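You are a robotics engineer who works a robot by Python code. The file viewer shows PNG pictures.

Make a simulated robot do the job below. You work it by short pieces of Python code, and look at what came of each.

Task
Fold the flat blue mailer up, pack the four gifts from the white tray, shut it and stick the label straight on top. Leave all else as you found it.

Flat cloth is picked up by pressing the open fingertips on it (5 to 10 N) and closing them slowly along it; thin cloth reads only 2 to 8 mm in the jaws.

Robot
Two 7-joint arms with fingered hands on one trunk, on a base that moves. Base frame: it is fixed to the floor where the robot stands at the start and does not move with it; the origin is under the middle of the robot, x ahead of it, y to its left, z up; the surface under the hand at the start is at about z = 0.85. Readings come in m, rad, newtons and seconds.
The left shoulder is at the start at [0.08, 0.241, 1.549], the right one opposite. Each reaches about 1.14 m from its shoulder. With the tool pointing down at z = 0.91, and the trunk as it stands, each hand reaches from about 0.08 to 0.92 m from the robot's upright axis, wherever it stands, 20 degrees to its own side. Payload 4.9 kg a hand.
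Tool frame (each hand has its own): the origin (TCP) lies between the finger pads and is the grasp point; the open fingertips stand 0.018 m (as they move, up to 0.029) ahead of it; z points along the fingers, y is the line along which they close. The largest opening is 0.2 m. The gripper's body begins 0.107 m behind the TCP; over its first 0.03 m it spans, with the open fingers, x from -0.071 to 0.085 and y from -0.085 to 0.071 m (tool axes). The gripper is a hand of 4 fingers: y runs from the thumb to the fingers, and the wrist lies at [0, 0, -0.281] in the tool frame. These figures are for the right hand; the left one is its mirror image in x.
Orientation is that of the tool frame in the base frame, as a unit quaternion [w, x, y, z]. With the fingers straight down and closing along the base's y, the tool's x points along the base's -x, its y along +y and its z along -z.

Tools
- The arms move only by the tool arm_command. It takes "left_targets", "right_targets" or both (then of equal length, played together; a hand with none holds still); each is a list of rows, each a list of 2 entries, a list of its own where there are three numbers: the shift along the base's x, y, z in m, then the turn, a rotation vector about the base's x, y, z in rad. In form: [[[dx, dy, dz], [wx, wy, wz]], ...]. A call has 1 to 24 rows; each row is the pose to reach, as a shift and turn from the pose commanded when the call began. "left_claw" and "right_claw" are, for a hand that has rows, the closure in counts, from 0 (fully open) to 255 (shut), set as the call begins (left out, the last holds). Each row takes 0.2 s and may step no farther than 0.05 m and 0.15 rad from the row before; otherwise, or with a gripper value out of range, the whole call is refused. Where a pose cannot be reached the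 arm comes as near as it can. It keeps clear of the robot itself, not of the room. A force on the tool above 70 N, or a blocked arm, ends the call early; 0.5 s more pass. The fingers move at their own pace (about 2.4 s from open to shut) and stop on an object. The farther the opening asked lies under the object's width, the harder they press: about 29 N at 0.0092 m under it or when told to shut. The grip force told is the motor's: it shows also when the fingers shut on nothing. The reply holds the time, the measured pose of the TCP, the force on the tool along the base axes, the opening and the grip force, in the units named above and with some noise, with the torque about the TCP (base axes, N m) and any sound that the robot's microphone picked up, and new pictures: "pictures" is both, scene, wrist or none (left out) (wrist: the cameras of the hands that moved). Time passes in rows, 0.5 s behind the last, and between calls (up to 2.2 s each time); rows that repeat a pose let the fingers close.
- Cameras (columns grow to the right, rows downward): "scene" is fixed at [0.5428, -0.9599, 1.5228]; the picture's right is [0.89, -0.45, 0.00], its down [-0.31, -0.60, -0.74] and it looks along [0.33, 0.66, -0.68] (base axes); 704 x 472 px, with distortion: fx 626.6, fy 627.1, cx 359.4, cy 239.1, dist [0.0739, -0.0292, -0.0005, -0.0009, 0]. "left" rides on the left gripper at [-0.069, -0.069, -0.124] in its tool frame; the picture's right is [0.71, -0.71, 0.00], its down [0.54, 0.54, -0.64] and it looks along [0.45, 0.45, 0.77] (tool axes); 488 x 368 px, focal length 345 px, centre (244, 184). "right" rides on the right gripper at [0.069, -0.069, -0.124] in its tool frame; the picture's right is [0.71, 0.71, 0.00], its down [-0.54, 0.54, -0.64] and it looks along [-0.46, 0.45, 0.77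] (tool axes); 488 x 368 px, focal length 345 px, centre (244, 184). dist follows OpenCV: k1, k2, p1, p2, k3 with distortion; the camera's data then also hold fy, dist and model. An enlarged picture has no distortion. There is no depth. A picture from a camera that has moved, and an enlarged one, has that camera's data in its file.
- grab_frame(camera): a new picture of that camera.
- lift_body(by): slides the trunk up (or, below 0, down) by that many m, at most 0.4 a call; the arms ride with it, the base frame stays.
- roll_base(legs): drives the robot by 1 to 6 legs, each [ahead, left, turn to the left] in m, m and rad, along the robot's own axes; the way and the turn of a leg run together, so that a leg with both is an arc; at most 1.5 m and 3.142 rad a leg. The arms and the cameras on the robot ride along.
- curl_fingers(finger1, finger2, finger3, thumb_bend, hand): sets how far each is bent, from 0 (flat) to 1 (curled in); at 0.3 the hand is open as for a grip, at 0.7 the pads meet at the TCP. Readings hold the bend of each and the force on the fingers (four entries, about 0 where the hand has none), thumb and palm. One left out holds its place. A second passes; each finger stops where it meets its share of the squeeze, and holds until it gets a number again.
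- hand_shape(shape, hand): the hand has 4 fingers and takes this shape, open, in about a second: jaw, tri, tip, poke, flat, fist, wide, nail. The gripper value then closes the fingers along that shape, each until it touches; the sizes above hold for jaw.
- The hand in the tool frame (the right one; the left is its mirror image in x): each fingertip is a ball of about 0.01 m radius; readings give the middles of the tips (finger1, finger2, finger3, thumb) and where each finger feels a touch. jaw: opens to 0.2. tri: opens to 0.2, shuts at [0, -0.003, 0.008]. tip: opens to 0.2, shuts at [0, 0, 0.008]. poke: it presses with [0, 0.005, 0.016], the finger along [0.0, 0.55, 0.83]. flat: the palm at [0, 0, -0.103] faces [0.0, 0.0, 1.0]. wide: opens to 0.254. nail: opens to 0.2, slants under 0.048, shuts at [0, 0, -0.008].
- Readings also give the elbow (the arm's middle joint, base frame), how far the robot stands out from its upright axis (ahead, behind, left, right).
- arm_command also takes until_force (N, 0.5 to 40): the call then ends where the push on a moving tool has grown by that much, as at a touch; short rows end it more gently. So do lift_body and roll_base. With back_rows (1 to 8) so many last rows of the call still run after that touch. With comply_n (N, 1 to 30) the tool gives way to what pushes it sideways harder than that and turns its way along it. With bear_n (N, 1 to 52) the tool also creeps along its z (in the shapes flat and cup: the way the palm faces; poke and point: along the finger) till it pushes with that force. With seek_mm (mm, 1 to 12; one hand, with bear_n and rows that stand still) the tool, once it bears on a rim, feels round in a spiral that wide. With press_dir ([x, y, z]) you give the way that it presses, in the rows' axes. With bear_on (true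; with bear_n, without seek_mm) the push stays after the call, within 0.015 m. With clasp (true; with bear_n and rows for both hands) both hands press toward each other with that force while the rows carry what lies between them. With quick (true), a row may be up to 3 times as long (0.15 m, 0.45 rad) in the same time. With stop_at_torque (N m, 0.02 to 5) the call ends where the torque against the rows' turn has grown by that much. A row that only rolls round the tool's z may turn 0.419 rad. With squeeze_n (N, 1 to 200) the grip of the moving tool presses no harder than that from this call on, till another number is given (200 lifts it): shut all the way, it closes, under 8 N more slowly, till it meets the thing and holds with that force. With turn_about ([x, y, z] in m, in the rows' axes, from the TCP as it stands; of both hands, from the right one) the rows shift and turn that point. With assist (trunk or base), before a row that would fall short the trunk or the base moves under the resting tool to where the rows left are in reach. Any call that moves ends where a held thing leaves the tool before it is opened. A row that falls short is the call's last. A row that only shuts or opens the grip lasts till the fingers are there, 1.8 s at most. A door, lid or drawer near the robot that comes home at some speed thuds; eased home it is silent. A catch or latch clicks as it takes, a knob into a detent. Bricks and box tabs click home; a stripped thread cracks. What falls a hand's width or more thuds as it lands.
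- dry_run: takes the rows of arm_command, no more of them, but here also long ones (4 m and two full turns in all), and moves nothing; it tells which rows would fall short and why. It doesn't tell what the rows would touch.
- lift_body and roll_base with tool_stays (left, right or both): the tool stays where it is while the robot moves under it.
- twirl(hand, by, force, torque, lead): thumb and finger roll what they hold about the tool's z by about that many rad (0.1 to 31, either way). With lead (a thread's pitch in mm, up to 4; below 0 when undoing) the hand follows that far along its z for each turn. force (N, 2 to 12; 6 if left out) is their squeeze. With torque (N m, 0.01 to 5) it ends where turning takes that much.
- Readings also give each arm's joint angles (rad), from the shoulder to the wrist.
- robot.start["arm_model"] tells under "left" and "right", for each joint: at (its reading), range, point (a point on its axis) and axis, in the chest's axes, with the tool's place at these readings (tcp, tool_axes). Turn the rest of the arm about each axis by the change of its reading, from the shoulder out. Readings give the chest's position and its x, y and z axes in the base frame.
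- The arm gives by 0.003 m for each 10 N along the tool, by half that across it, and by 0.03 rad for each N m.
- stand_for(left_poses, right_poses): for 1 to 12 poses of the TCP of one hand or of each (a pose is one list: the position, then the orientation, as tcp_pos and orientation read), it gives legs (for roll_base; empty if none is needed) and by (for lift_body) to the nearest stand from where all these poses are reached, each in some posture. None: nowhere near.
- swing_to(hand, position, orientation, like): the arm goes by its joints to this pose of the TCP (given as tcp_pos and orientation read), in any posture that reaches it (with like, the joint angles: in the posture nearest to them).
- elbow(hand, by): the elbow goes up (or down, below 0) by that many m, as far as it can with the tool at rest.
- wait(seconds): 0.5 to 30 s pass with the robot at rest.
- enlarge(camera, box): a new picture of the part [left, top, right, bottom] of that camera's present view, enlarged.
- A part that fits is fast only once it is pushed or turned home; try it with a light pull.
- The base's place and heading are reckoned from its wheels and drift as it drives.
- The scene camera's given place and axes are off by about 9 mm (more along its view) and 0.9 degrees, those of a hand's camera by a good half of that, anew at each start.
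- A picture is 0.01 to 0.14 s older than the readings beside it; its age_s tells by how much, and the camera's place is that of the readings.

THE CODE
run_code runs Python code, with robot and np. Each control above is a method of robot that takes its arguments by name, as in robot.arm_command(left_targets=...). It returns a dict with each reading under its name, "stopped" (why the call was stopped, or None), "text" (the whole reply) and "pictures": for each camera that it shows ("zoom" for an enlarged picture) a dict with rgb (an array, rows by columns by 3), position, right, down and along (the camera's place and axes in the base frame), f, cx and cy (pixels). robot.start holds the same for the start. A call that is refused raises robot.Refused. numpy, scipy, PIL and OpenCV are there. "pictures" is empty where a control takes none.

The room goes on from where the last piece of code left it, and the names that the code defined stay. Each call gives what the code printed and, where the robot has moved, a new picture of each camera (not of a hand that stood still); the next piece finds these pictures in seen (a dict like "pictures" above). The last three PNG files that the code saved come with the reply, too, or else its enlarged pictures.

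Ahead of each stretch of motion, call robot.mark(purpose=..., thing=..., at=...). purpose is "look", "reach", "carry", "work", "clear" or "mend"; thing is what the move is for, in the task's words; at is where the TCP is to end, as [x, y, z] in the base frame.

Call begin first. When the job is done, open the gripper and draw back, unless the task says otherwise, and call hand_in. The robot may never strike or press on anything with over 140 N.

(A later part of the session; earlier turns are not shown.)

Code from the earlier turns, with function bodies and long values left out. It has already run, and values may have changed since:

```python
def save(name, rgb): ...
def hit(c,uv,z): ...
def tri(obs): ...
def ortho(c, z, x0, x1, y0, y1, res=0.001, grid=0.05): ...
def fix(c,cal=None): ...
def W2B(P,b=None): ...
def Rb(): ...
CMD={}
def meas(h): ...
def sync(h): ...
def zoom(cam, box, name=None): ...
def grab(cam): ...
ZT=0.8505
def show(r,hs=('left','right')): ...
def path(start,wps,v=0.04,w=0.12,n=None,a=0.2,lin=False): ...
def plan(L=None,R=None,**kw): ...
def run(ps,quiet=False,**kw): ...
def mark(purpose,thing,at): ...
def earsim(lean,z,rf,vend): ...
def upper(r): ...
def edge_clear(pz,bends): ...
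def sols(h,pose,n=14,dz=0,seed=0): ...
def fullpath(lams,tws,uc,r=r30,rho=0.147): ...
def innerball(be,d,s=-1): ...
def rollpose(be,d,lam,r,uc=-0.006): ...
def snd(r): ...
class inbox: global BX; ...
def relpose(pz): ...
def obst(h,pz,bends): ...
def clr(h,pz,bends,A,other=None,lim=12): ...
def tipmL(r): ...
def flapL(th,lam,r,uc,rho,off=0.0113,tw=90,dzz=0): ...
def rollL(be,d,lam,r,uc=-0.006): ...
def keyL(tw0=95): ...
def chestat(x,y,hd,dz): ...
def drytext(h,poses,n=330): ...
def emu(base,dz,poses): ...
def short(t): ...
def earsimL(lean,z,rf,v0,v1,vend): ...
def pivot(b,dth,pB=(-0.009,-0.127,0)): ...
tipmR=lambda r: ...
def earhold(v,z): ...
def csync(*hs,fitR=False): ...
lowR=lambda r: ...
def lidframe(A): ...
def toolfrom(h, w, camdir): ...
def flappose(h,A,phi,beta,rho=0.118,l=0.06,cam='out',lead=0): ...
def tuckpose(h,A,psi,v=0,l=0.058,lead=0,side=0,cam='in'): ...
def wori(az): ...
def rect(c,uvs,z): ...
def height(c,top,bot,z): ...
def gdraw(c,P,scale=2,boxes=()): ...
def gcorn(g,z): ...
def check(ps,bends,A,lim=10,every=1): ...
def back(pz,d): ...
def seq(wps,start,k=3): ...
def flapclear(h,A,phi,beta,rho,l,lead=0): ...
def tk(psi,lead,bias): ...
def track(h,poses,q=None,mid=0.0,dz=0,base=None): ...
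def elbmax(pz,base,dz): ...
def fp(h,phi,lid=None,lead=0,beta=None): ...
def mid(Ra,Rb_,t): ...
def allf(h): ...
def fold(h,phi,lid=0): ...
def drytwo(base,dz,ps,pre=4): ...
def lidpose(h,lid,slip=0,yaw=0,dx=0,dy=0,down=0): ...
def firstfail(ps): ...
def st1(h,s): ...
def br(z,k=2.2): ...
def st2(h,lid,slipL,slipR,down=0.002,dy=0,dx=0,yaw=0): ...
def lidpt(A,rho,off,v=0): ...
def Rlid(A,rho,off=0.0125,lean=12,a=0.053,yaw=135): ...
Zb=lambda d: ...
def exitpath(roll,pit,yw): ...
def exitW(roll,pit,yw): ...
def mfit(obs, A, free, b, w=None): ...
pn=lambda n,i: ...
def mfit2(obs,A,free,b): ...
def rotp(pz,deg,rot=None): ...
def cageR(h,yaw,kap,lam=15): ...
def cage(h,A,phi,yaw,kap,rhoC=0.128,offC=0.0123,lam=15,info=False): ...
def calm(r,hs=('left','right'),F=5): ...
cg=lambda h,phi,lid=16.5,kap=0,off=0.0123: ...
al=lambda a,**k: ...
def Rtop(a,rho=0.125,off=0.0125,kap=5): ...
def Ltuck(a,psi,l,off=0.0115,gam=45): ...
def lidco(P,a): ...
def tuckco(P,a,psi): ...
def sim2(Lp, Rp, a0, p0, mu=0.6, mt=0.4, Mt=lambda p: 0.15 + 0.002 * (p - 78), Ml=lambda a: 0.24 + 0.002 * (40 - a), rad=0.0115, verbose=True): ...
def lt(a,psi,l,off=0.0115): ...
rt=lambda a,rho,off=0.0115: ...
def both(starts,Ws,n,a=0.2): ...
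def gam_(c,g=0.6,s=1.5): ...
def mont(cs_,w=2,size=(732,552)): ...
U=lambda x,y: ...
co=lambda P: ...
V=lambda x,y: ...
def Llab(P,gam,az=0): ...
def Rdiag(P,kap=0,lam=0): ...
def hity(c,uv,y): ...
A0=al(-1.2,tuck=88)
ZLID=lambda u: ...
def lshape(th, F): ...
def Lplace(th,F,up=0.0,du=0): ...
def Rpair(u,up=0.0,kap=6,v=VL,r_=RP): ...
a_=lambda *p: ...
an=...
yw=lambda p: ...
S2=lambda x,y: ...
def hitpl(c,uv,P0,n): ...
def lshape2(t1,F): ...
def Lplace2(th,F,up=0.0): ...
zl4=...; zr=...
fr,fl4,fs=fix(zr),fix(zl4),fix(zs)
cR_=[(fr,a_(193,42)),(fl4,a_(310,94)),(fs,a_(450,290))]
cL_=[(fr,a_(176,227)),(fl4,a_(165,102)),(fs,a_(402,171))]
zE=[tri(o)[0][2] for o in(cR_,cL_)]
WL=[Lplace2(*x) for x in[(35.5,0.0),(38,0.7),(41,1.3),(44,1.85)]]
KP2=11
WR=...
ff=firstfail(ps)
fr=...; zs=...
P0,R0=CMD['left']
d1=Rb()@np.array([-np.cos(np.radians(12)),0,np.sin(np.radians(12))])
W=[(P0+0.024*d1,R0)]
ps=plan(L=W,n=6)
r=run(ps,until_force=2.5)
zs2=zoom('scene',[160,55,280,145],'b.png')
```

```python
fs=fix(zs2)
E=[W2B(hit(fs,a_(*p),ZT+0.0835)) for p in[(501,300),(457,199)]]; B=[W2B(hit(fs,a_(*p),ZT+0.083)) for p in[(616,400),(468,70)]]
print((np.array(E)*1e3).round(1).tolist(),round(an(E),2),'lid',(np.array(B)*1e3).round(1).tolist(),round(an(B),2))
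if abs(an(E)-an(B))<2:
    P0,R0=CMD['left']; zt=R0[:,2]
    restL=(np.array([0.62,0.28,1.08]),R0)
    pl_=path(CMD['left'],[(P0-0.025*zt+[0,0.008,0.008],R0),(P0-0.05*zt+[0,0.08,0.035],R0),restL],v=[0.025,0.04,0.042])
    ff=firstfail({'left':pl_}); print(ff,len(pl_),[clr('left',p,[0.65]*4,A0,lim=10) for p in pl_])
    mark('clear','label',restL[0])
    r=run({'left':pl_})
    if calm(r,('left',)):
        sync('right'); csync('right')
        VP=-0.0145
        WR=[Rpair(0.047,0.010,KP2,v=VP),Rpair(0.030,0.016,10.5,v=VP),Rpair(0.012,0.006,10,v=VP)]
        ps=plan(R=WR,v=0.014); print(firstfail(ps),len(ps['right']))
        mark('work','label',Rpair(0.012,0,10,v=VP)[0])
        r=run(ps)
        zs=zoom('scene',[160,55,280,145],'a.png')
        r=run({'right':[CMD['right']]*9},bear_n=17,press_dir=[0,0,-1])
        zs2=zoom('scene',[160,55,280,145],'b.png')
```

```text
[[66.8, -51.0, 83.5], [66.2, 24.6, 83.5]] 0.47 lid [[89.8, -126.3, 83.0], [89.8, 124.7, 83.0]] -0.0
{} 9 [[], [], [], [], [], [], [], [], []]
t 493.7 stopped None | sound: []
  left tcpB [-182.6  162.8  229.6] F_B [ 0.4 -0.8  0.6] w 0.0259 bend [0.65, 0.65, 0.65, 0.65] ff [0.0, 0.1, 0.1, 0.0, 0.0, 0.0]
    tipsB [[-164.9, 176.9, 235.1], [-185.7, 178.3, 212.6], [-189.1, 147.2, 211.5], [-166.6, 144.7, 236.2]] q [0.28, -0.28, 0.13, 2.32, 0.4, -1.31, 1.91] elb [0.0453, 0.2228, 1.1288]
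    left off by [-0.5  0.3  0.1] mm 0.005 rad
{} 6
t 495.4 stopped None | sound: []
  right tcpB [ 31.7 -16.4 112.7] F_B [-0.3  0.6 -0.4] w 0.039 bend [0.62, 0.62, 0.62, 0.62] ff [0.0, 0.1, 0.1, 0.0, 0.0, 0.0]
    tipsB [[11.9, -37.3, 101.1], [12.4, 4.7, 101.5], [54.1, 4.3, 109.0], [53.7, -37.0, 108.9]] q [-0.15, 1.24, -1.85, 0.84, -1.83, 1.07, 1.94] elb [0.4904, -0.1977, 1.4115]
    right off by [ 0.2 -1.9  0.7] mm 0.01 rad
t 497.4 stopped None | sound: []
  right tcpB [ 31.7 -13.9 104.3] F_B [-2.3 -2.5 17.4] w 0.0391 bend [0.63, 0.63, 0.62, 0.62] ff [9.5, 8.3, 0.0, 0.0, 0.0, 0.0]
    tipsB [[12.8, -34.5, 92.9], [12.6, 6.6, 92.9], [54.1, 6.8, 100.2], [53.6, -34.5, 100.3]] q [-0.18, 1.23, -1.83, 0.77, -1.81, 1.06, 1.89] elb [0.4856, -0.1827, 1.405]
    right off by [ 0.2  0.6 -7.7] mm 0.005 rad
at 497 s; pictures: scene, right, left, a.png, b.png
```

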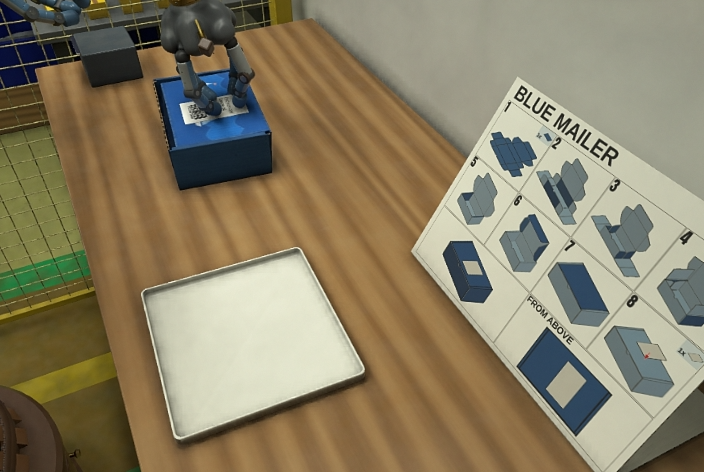

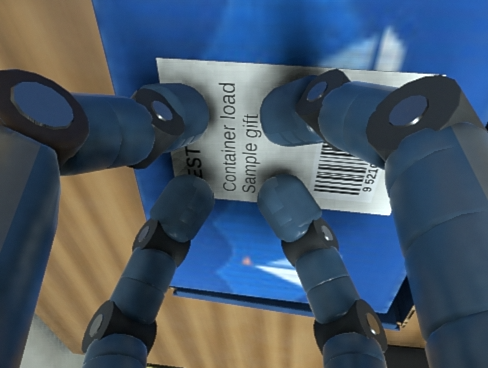

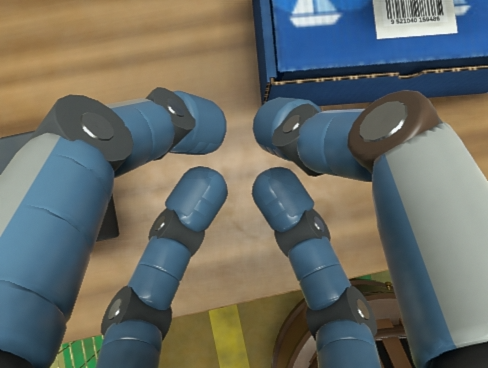

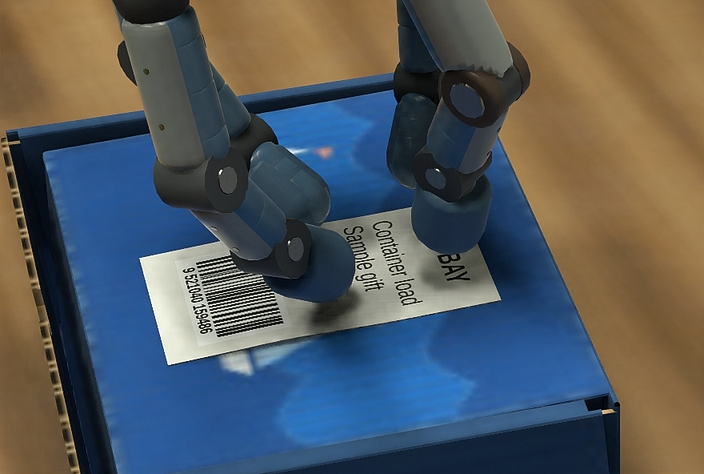

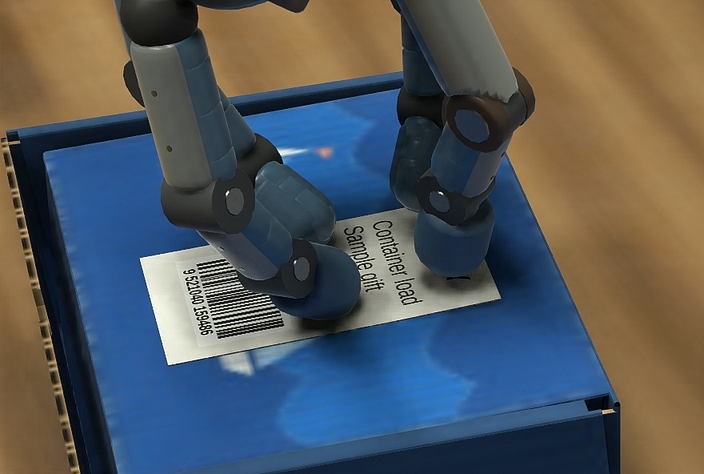

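```python
sync('right'); csync('right')
WR=[Rpair(0.011,0.008,10,v=VP),Rpair(-0.007,0.013,9.5,v=VP),Rpair(-0.026,0.005,9,v=VP)]
ps=plan(R=WR,v=0.014); print(firstfail(ps),len(ps['right']))
mark('work','label',Rpair(-0.026,0,9,v=VP)[0])
r=run(ps)
if calm(r):
    r=run({'right':[CMD['right']]*9},bear_n=17,press_dir=[0,0,-1])
    zsA=zoom('scene',[160,55,280,145],'a.png')
    P0,R0=meas('right')[0],CMD['right'][1]; csync('right'); Pc0=CMD['right'][0]
    print('cmd-meas',((Pc0-P0)*1e3).round(1))
    up=(np.array([Pc0[0],Pc0[1],P0[2]-0.0010]),R0); du=Rb()@np.array([-1.,0,-0.02])
    ps={'right':[up,up]+[(up[0]+du*d,R0) for d in(0.002,0.005,0.008,0.010,0.010)]}
    r=run(ps)
    print(r.get('right_touch'))
    zsB=zoom('scene',[160,55,280,145],'b.png')
```

```text
{} 6
t 499.6 stopped None | sound: []
  right tcpB [ -7.3 -13.3 109.9] F_B [ 0.  -0.2  0. ] w 0.0391 bend [0.62, 0.62, 0.62, 0.62] ff [0.0, 0.1, 0.1, 0.0, 0.0, 0.1]
    tipsB [[-26.4, -33.8, 98.6], [-27.0, 8.4, 98.5], [15.2, 7.3, 105.8], [14.5, -34.1, 105.8]] q [-0.1, 1.25, -1.88, 0.99, -1.87, 1.08, 2.06] elb [0.4948, -0.2185, 1.415]
    right off by [-1.   1.2  0.1] mm 0.012 rad
t 501.9 stopped None | sound: []
  right tcpB [ -5.3 -13.9 102.6] F_B [-2.  -0.6 16.7] w 0.0386 bend [0.63, 0.62, 0.62, 0.62] ff [8.0, 9.4, 0.0, 0.1, 0.1, 0.1]
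    tipsB [[-23.1, -33.3, 92.0], [-24.8, 7.0, 91.5], [17.1, 6.7, 98.2], [16.5, -34.6, 98.3]] q [-0.12, 1.24, -1.87, 0.95, -1.85, 1.08, 2.02] elb [0.4904, -0.2126, 1.4091]
    right off by [ 1.1  0.6 -7.2] mm 0.002 rad
cmd-meas [-0.9 -0.1 -8. ]
t 503.8 stopped None | sound: []
  right tcpB [-15.  -12.9 102.8] F_B [0.7 0.5 5. ] w 0.0396 bend [0.61, 0.61, 0.62, 0.62] ff [1.8, 2.5, 0.1, 0.1, 0.0, 0.1]
    tipsB [[-34.6, -34.7, 89.6], [-35.5, 10.5, 89.8], [7.6, 7.6, 98.8], [6.9, -33.7, 98.7]] q [-0.1, 1.24, -1.88, 1.01, -1.88, 1.08, 2.08] elb [0.4926, -0.2205, 1.4121]
    right off by [1.3 1.2 1.4] mm 0.013 rad
[[0.0297, 0.006, 0.02], [0.0045, 0.0299, 0.0201], None, None]
at 504 s; pictures: scene, right, a.png, b.png
```

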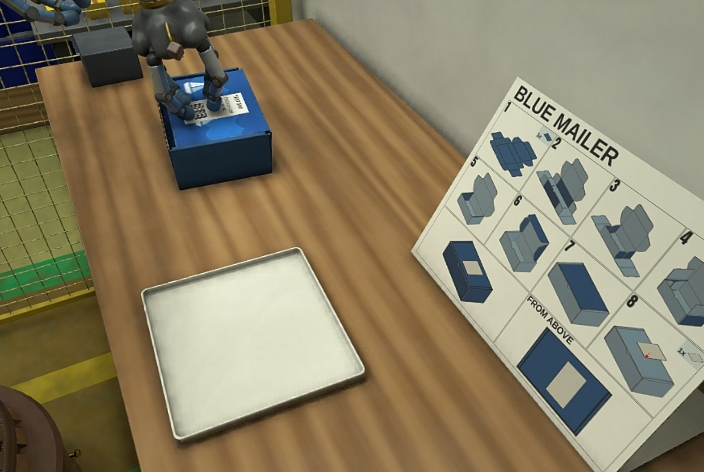

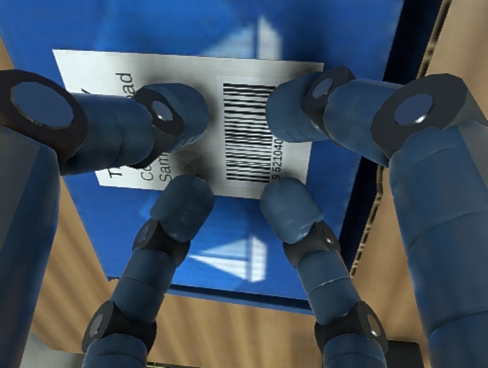

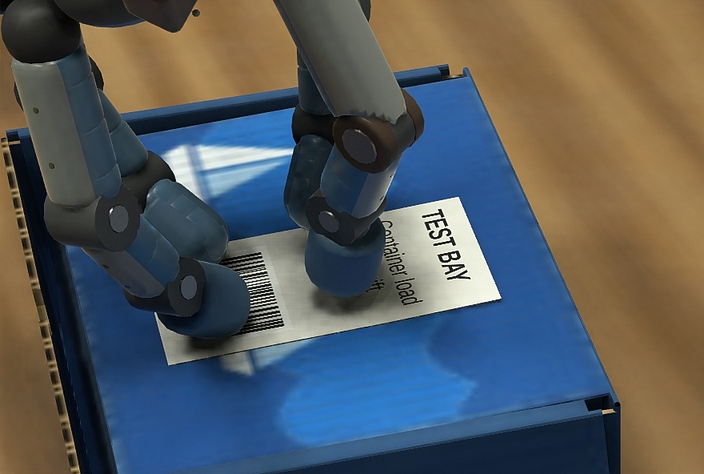

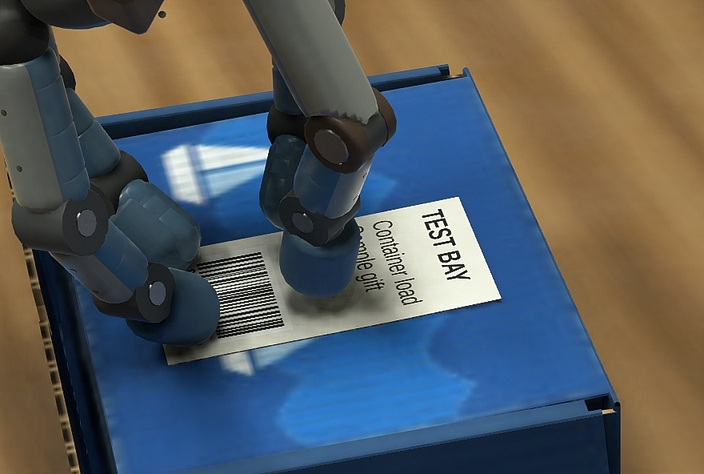

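```python
P0,R0=CMD['right']
W=[(P0+[0,0,0.02],R0),(P0+[-0.005,-0.05,0.10],R0)]
ps=plan(R=W,v=0.03); print(firstfail(ps),len(ps['right']))
mark('clear','label',W[-1][0])
r=run(ps)
zs=zoom('scene',[140,50,300,200],'a.png'); cr=grab('right')
save('b.png',np.vstack([ortho(fix(zs),ZT+0.082,0.66,0.90,-0.07,0.25,0.0004,0.02),ortho(fix(cr),ZT+0.082,0.66,0.90,-0.07,0.25,0.0004,0.02)]))
zs3=zoom('scene',[172,85,256,135],'c.png')
```

```text
{} 5
t 505.3 stopped None | sound: []
  right tcpB [-14.8 -64.6 201.9] F_B [ 0.2 -0.5  0.1] w 0.0396 bend [0.62, 0.62, 0.62, 0.62] ff [0.1, 0.0, 0.0, 0.0, 0.1, 0.0]
    tipsB [[-33.9, -86.0, 189.5], [-34.4, -43.4, 190.3], [7.7, -43.9, 197.9], [7.0, -85.3, 197.8]] q [0.09, 1.38, -1.87, 1.33, -1.86, 1.19, 2.15] elb [0.5031, -0.302, 1.4745]
    right off by [-1.  -0.2  0.5] mm 0.012 rad
at 505 s; pictures: scene, right, a.png, b.png, c.png
```

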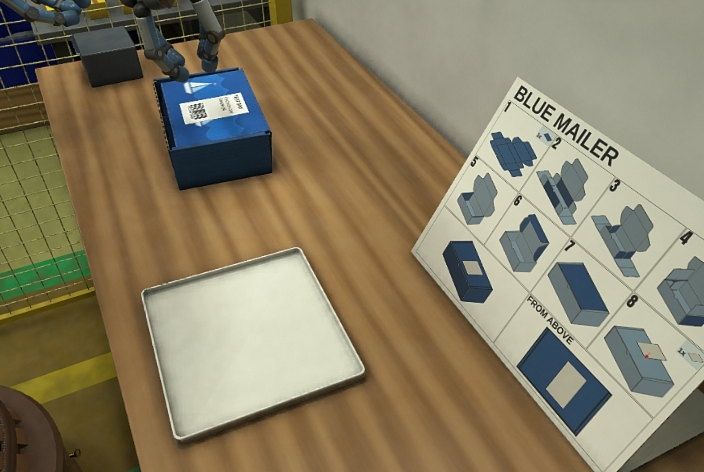

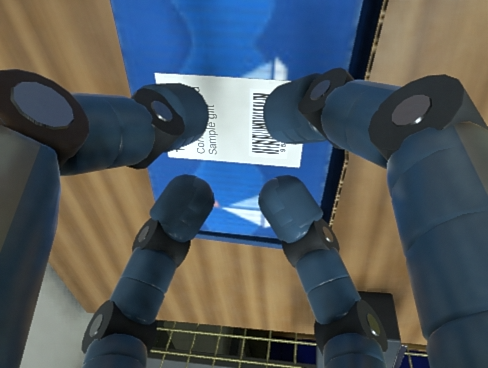

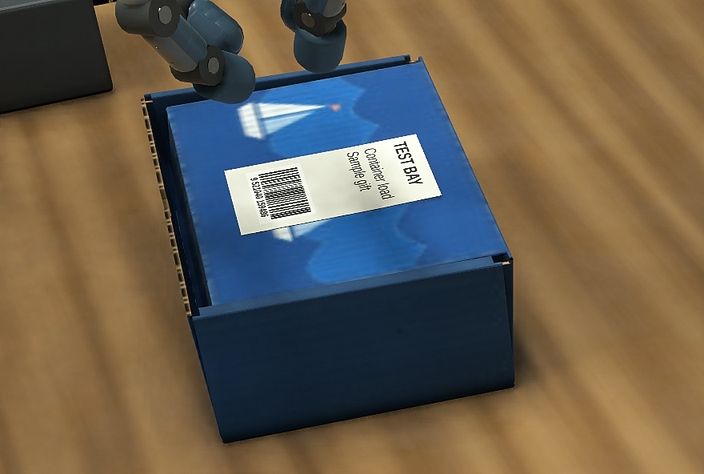

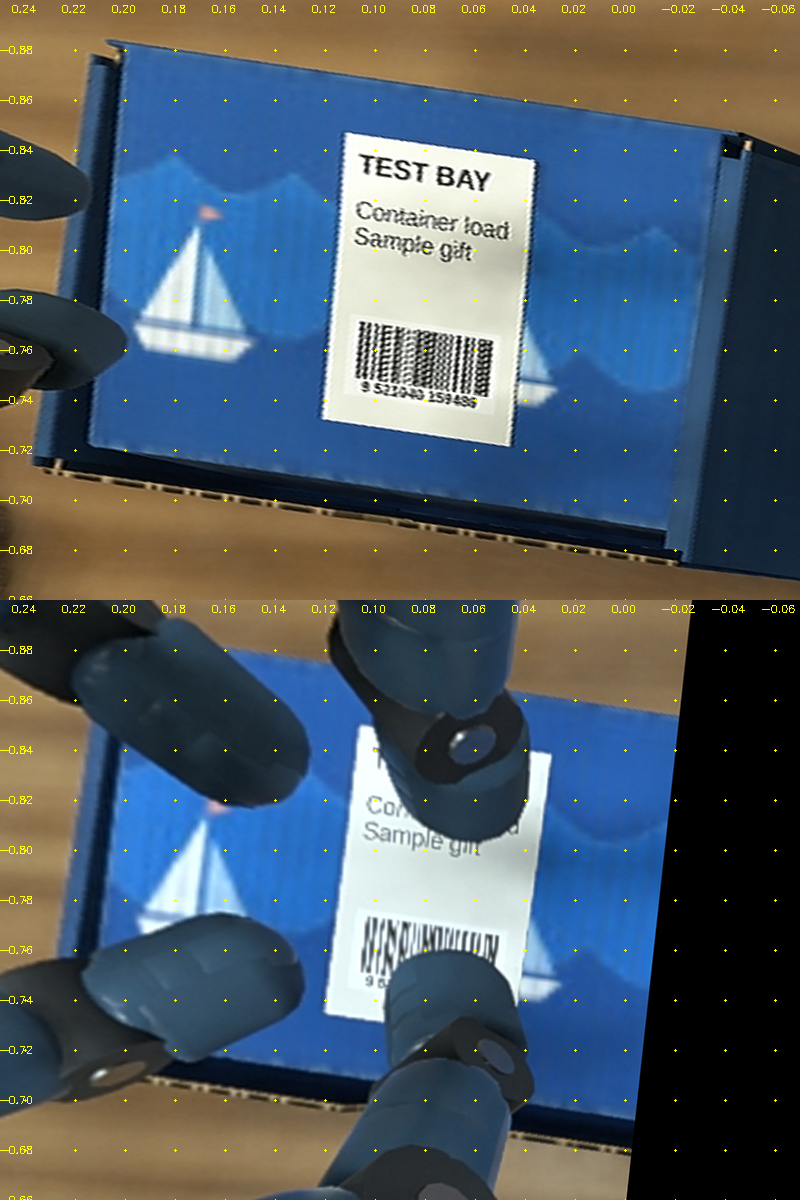

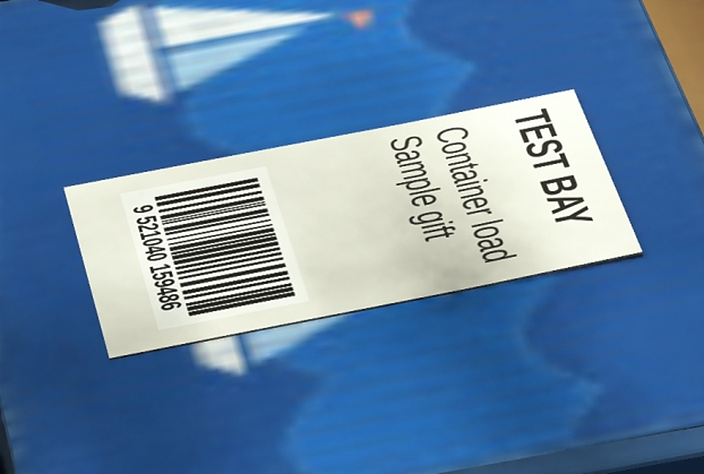

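```python
P0,R0=CMD['right']; PL0,RL0=CMD['left']
WR=[(np.array([0.62,-0.13,1.19]),R0)]; WL=[(PL0+[-0.02,0.03,0.07],RL0)]
ps=plan(L=WL,R=WR,v=0.035); ff=firstfail(ps); print(ff,len(ps['right']))
print([clr('left',ps['left'][i],[0.33]*4,A0,other=('right',ps['right'][i],[0.33]*4),lim=30) for i in(0,-1)],[clr('right',p,[0.33]*4,A0,lim=30) for p in ps['right'][:2]])
if not ff:
    mark('clear','blue mailer',WR[0][0])
    r=run(ps,left_claw=54,right_claw=54)
    z_a=zoom('scene',[140,50,300,200],'a.png'); z_b=zoom('scene',[205,88,255,128],'b.png')
    s0=robot.start['pictures']['scene']['rgb']; save('c.png',np.vstack([s0,grab('scene')['rgb']]))
```

```text
{} 9
[['hands f4.2-f2.0 79'], ['hands f4.1-f2.1 264']] [[], []]
t 508.3 stopped None | sound: []
  left tcpB [-206.4  190.7  298.5] F_B [ 0.7 -0.6  0.1] w 0.1993 bend [0.3, 0.3, 0.3, 0.3] ff [0.0, 0.0, 0.1, 0.0, 0.0, 0.0]
    tipsB [[-140.1, 263.0, 348.7], [-248.3, 271.4, 237.0], [-261.4, 117.1, 237.5], [-153.8, 109.3, 349.3]] q [0.32, -0.22, 0.21, 2.45, 0.48, -1.53, 1.9] elb [0.0726, 0.2302, 1.1205]
  right tcpB [-121.8 -244.9  341.2] F_B [0.3 0.9 0.4] w 0.1986 bend [0.3, 0.3, 0.3, 0.29] ff [0.0, 0.0, 0.0, 0.0, 0.0, 0.1]
    tipsB [[-197.3, -322.8, 319.9], [-197.2, -167.6, 320.8], [-43.7, -167.2, 346.8], [-44.2, -323.0, 346.0]] q [0.58, 1.61, -1.83, 2.04, -1.83, 1.32, 2.33] elb [0.4394, -0.501, 1.573]
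    left off by [-0.   1.5 -1. ] mm 0.005 rad
    right off by [-0.1 -1.8  1.7] mm 0.011 rad
at 508 s; pictures: scene, right, left, a.png, b.png, c.png
```

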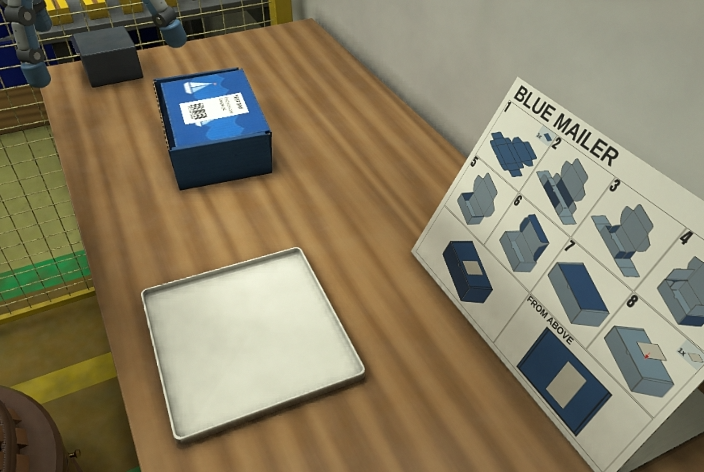

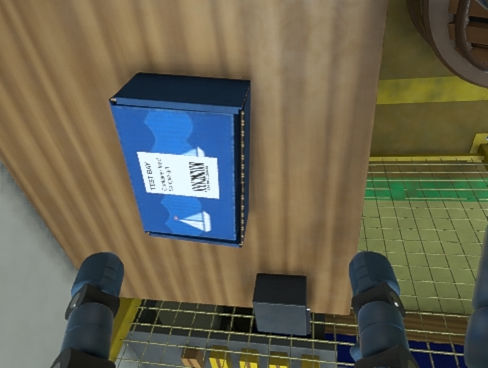

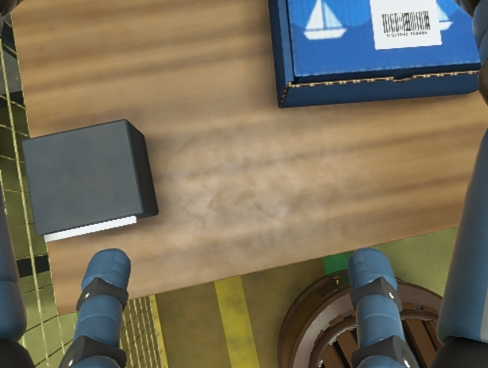

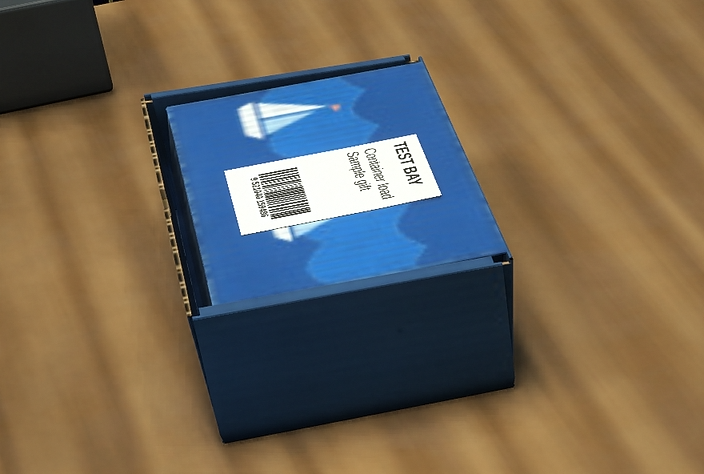

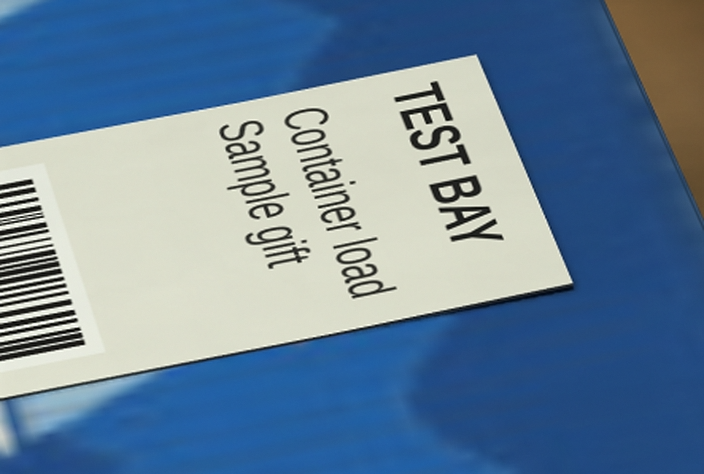

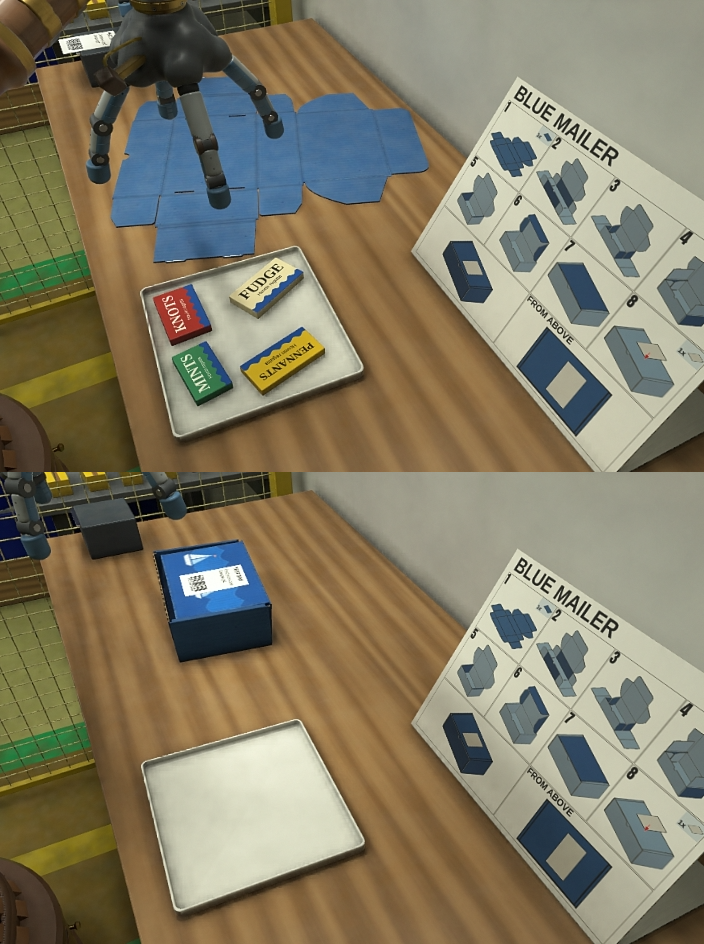

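Request:
hand_in()

```text
Handed in.
```

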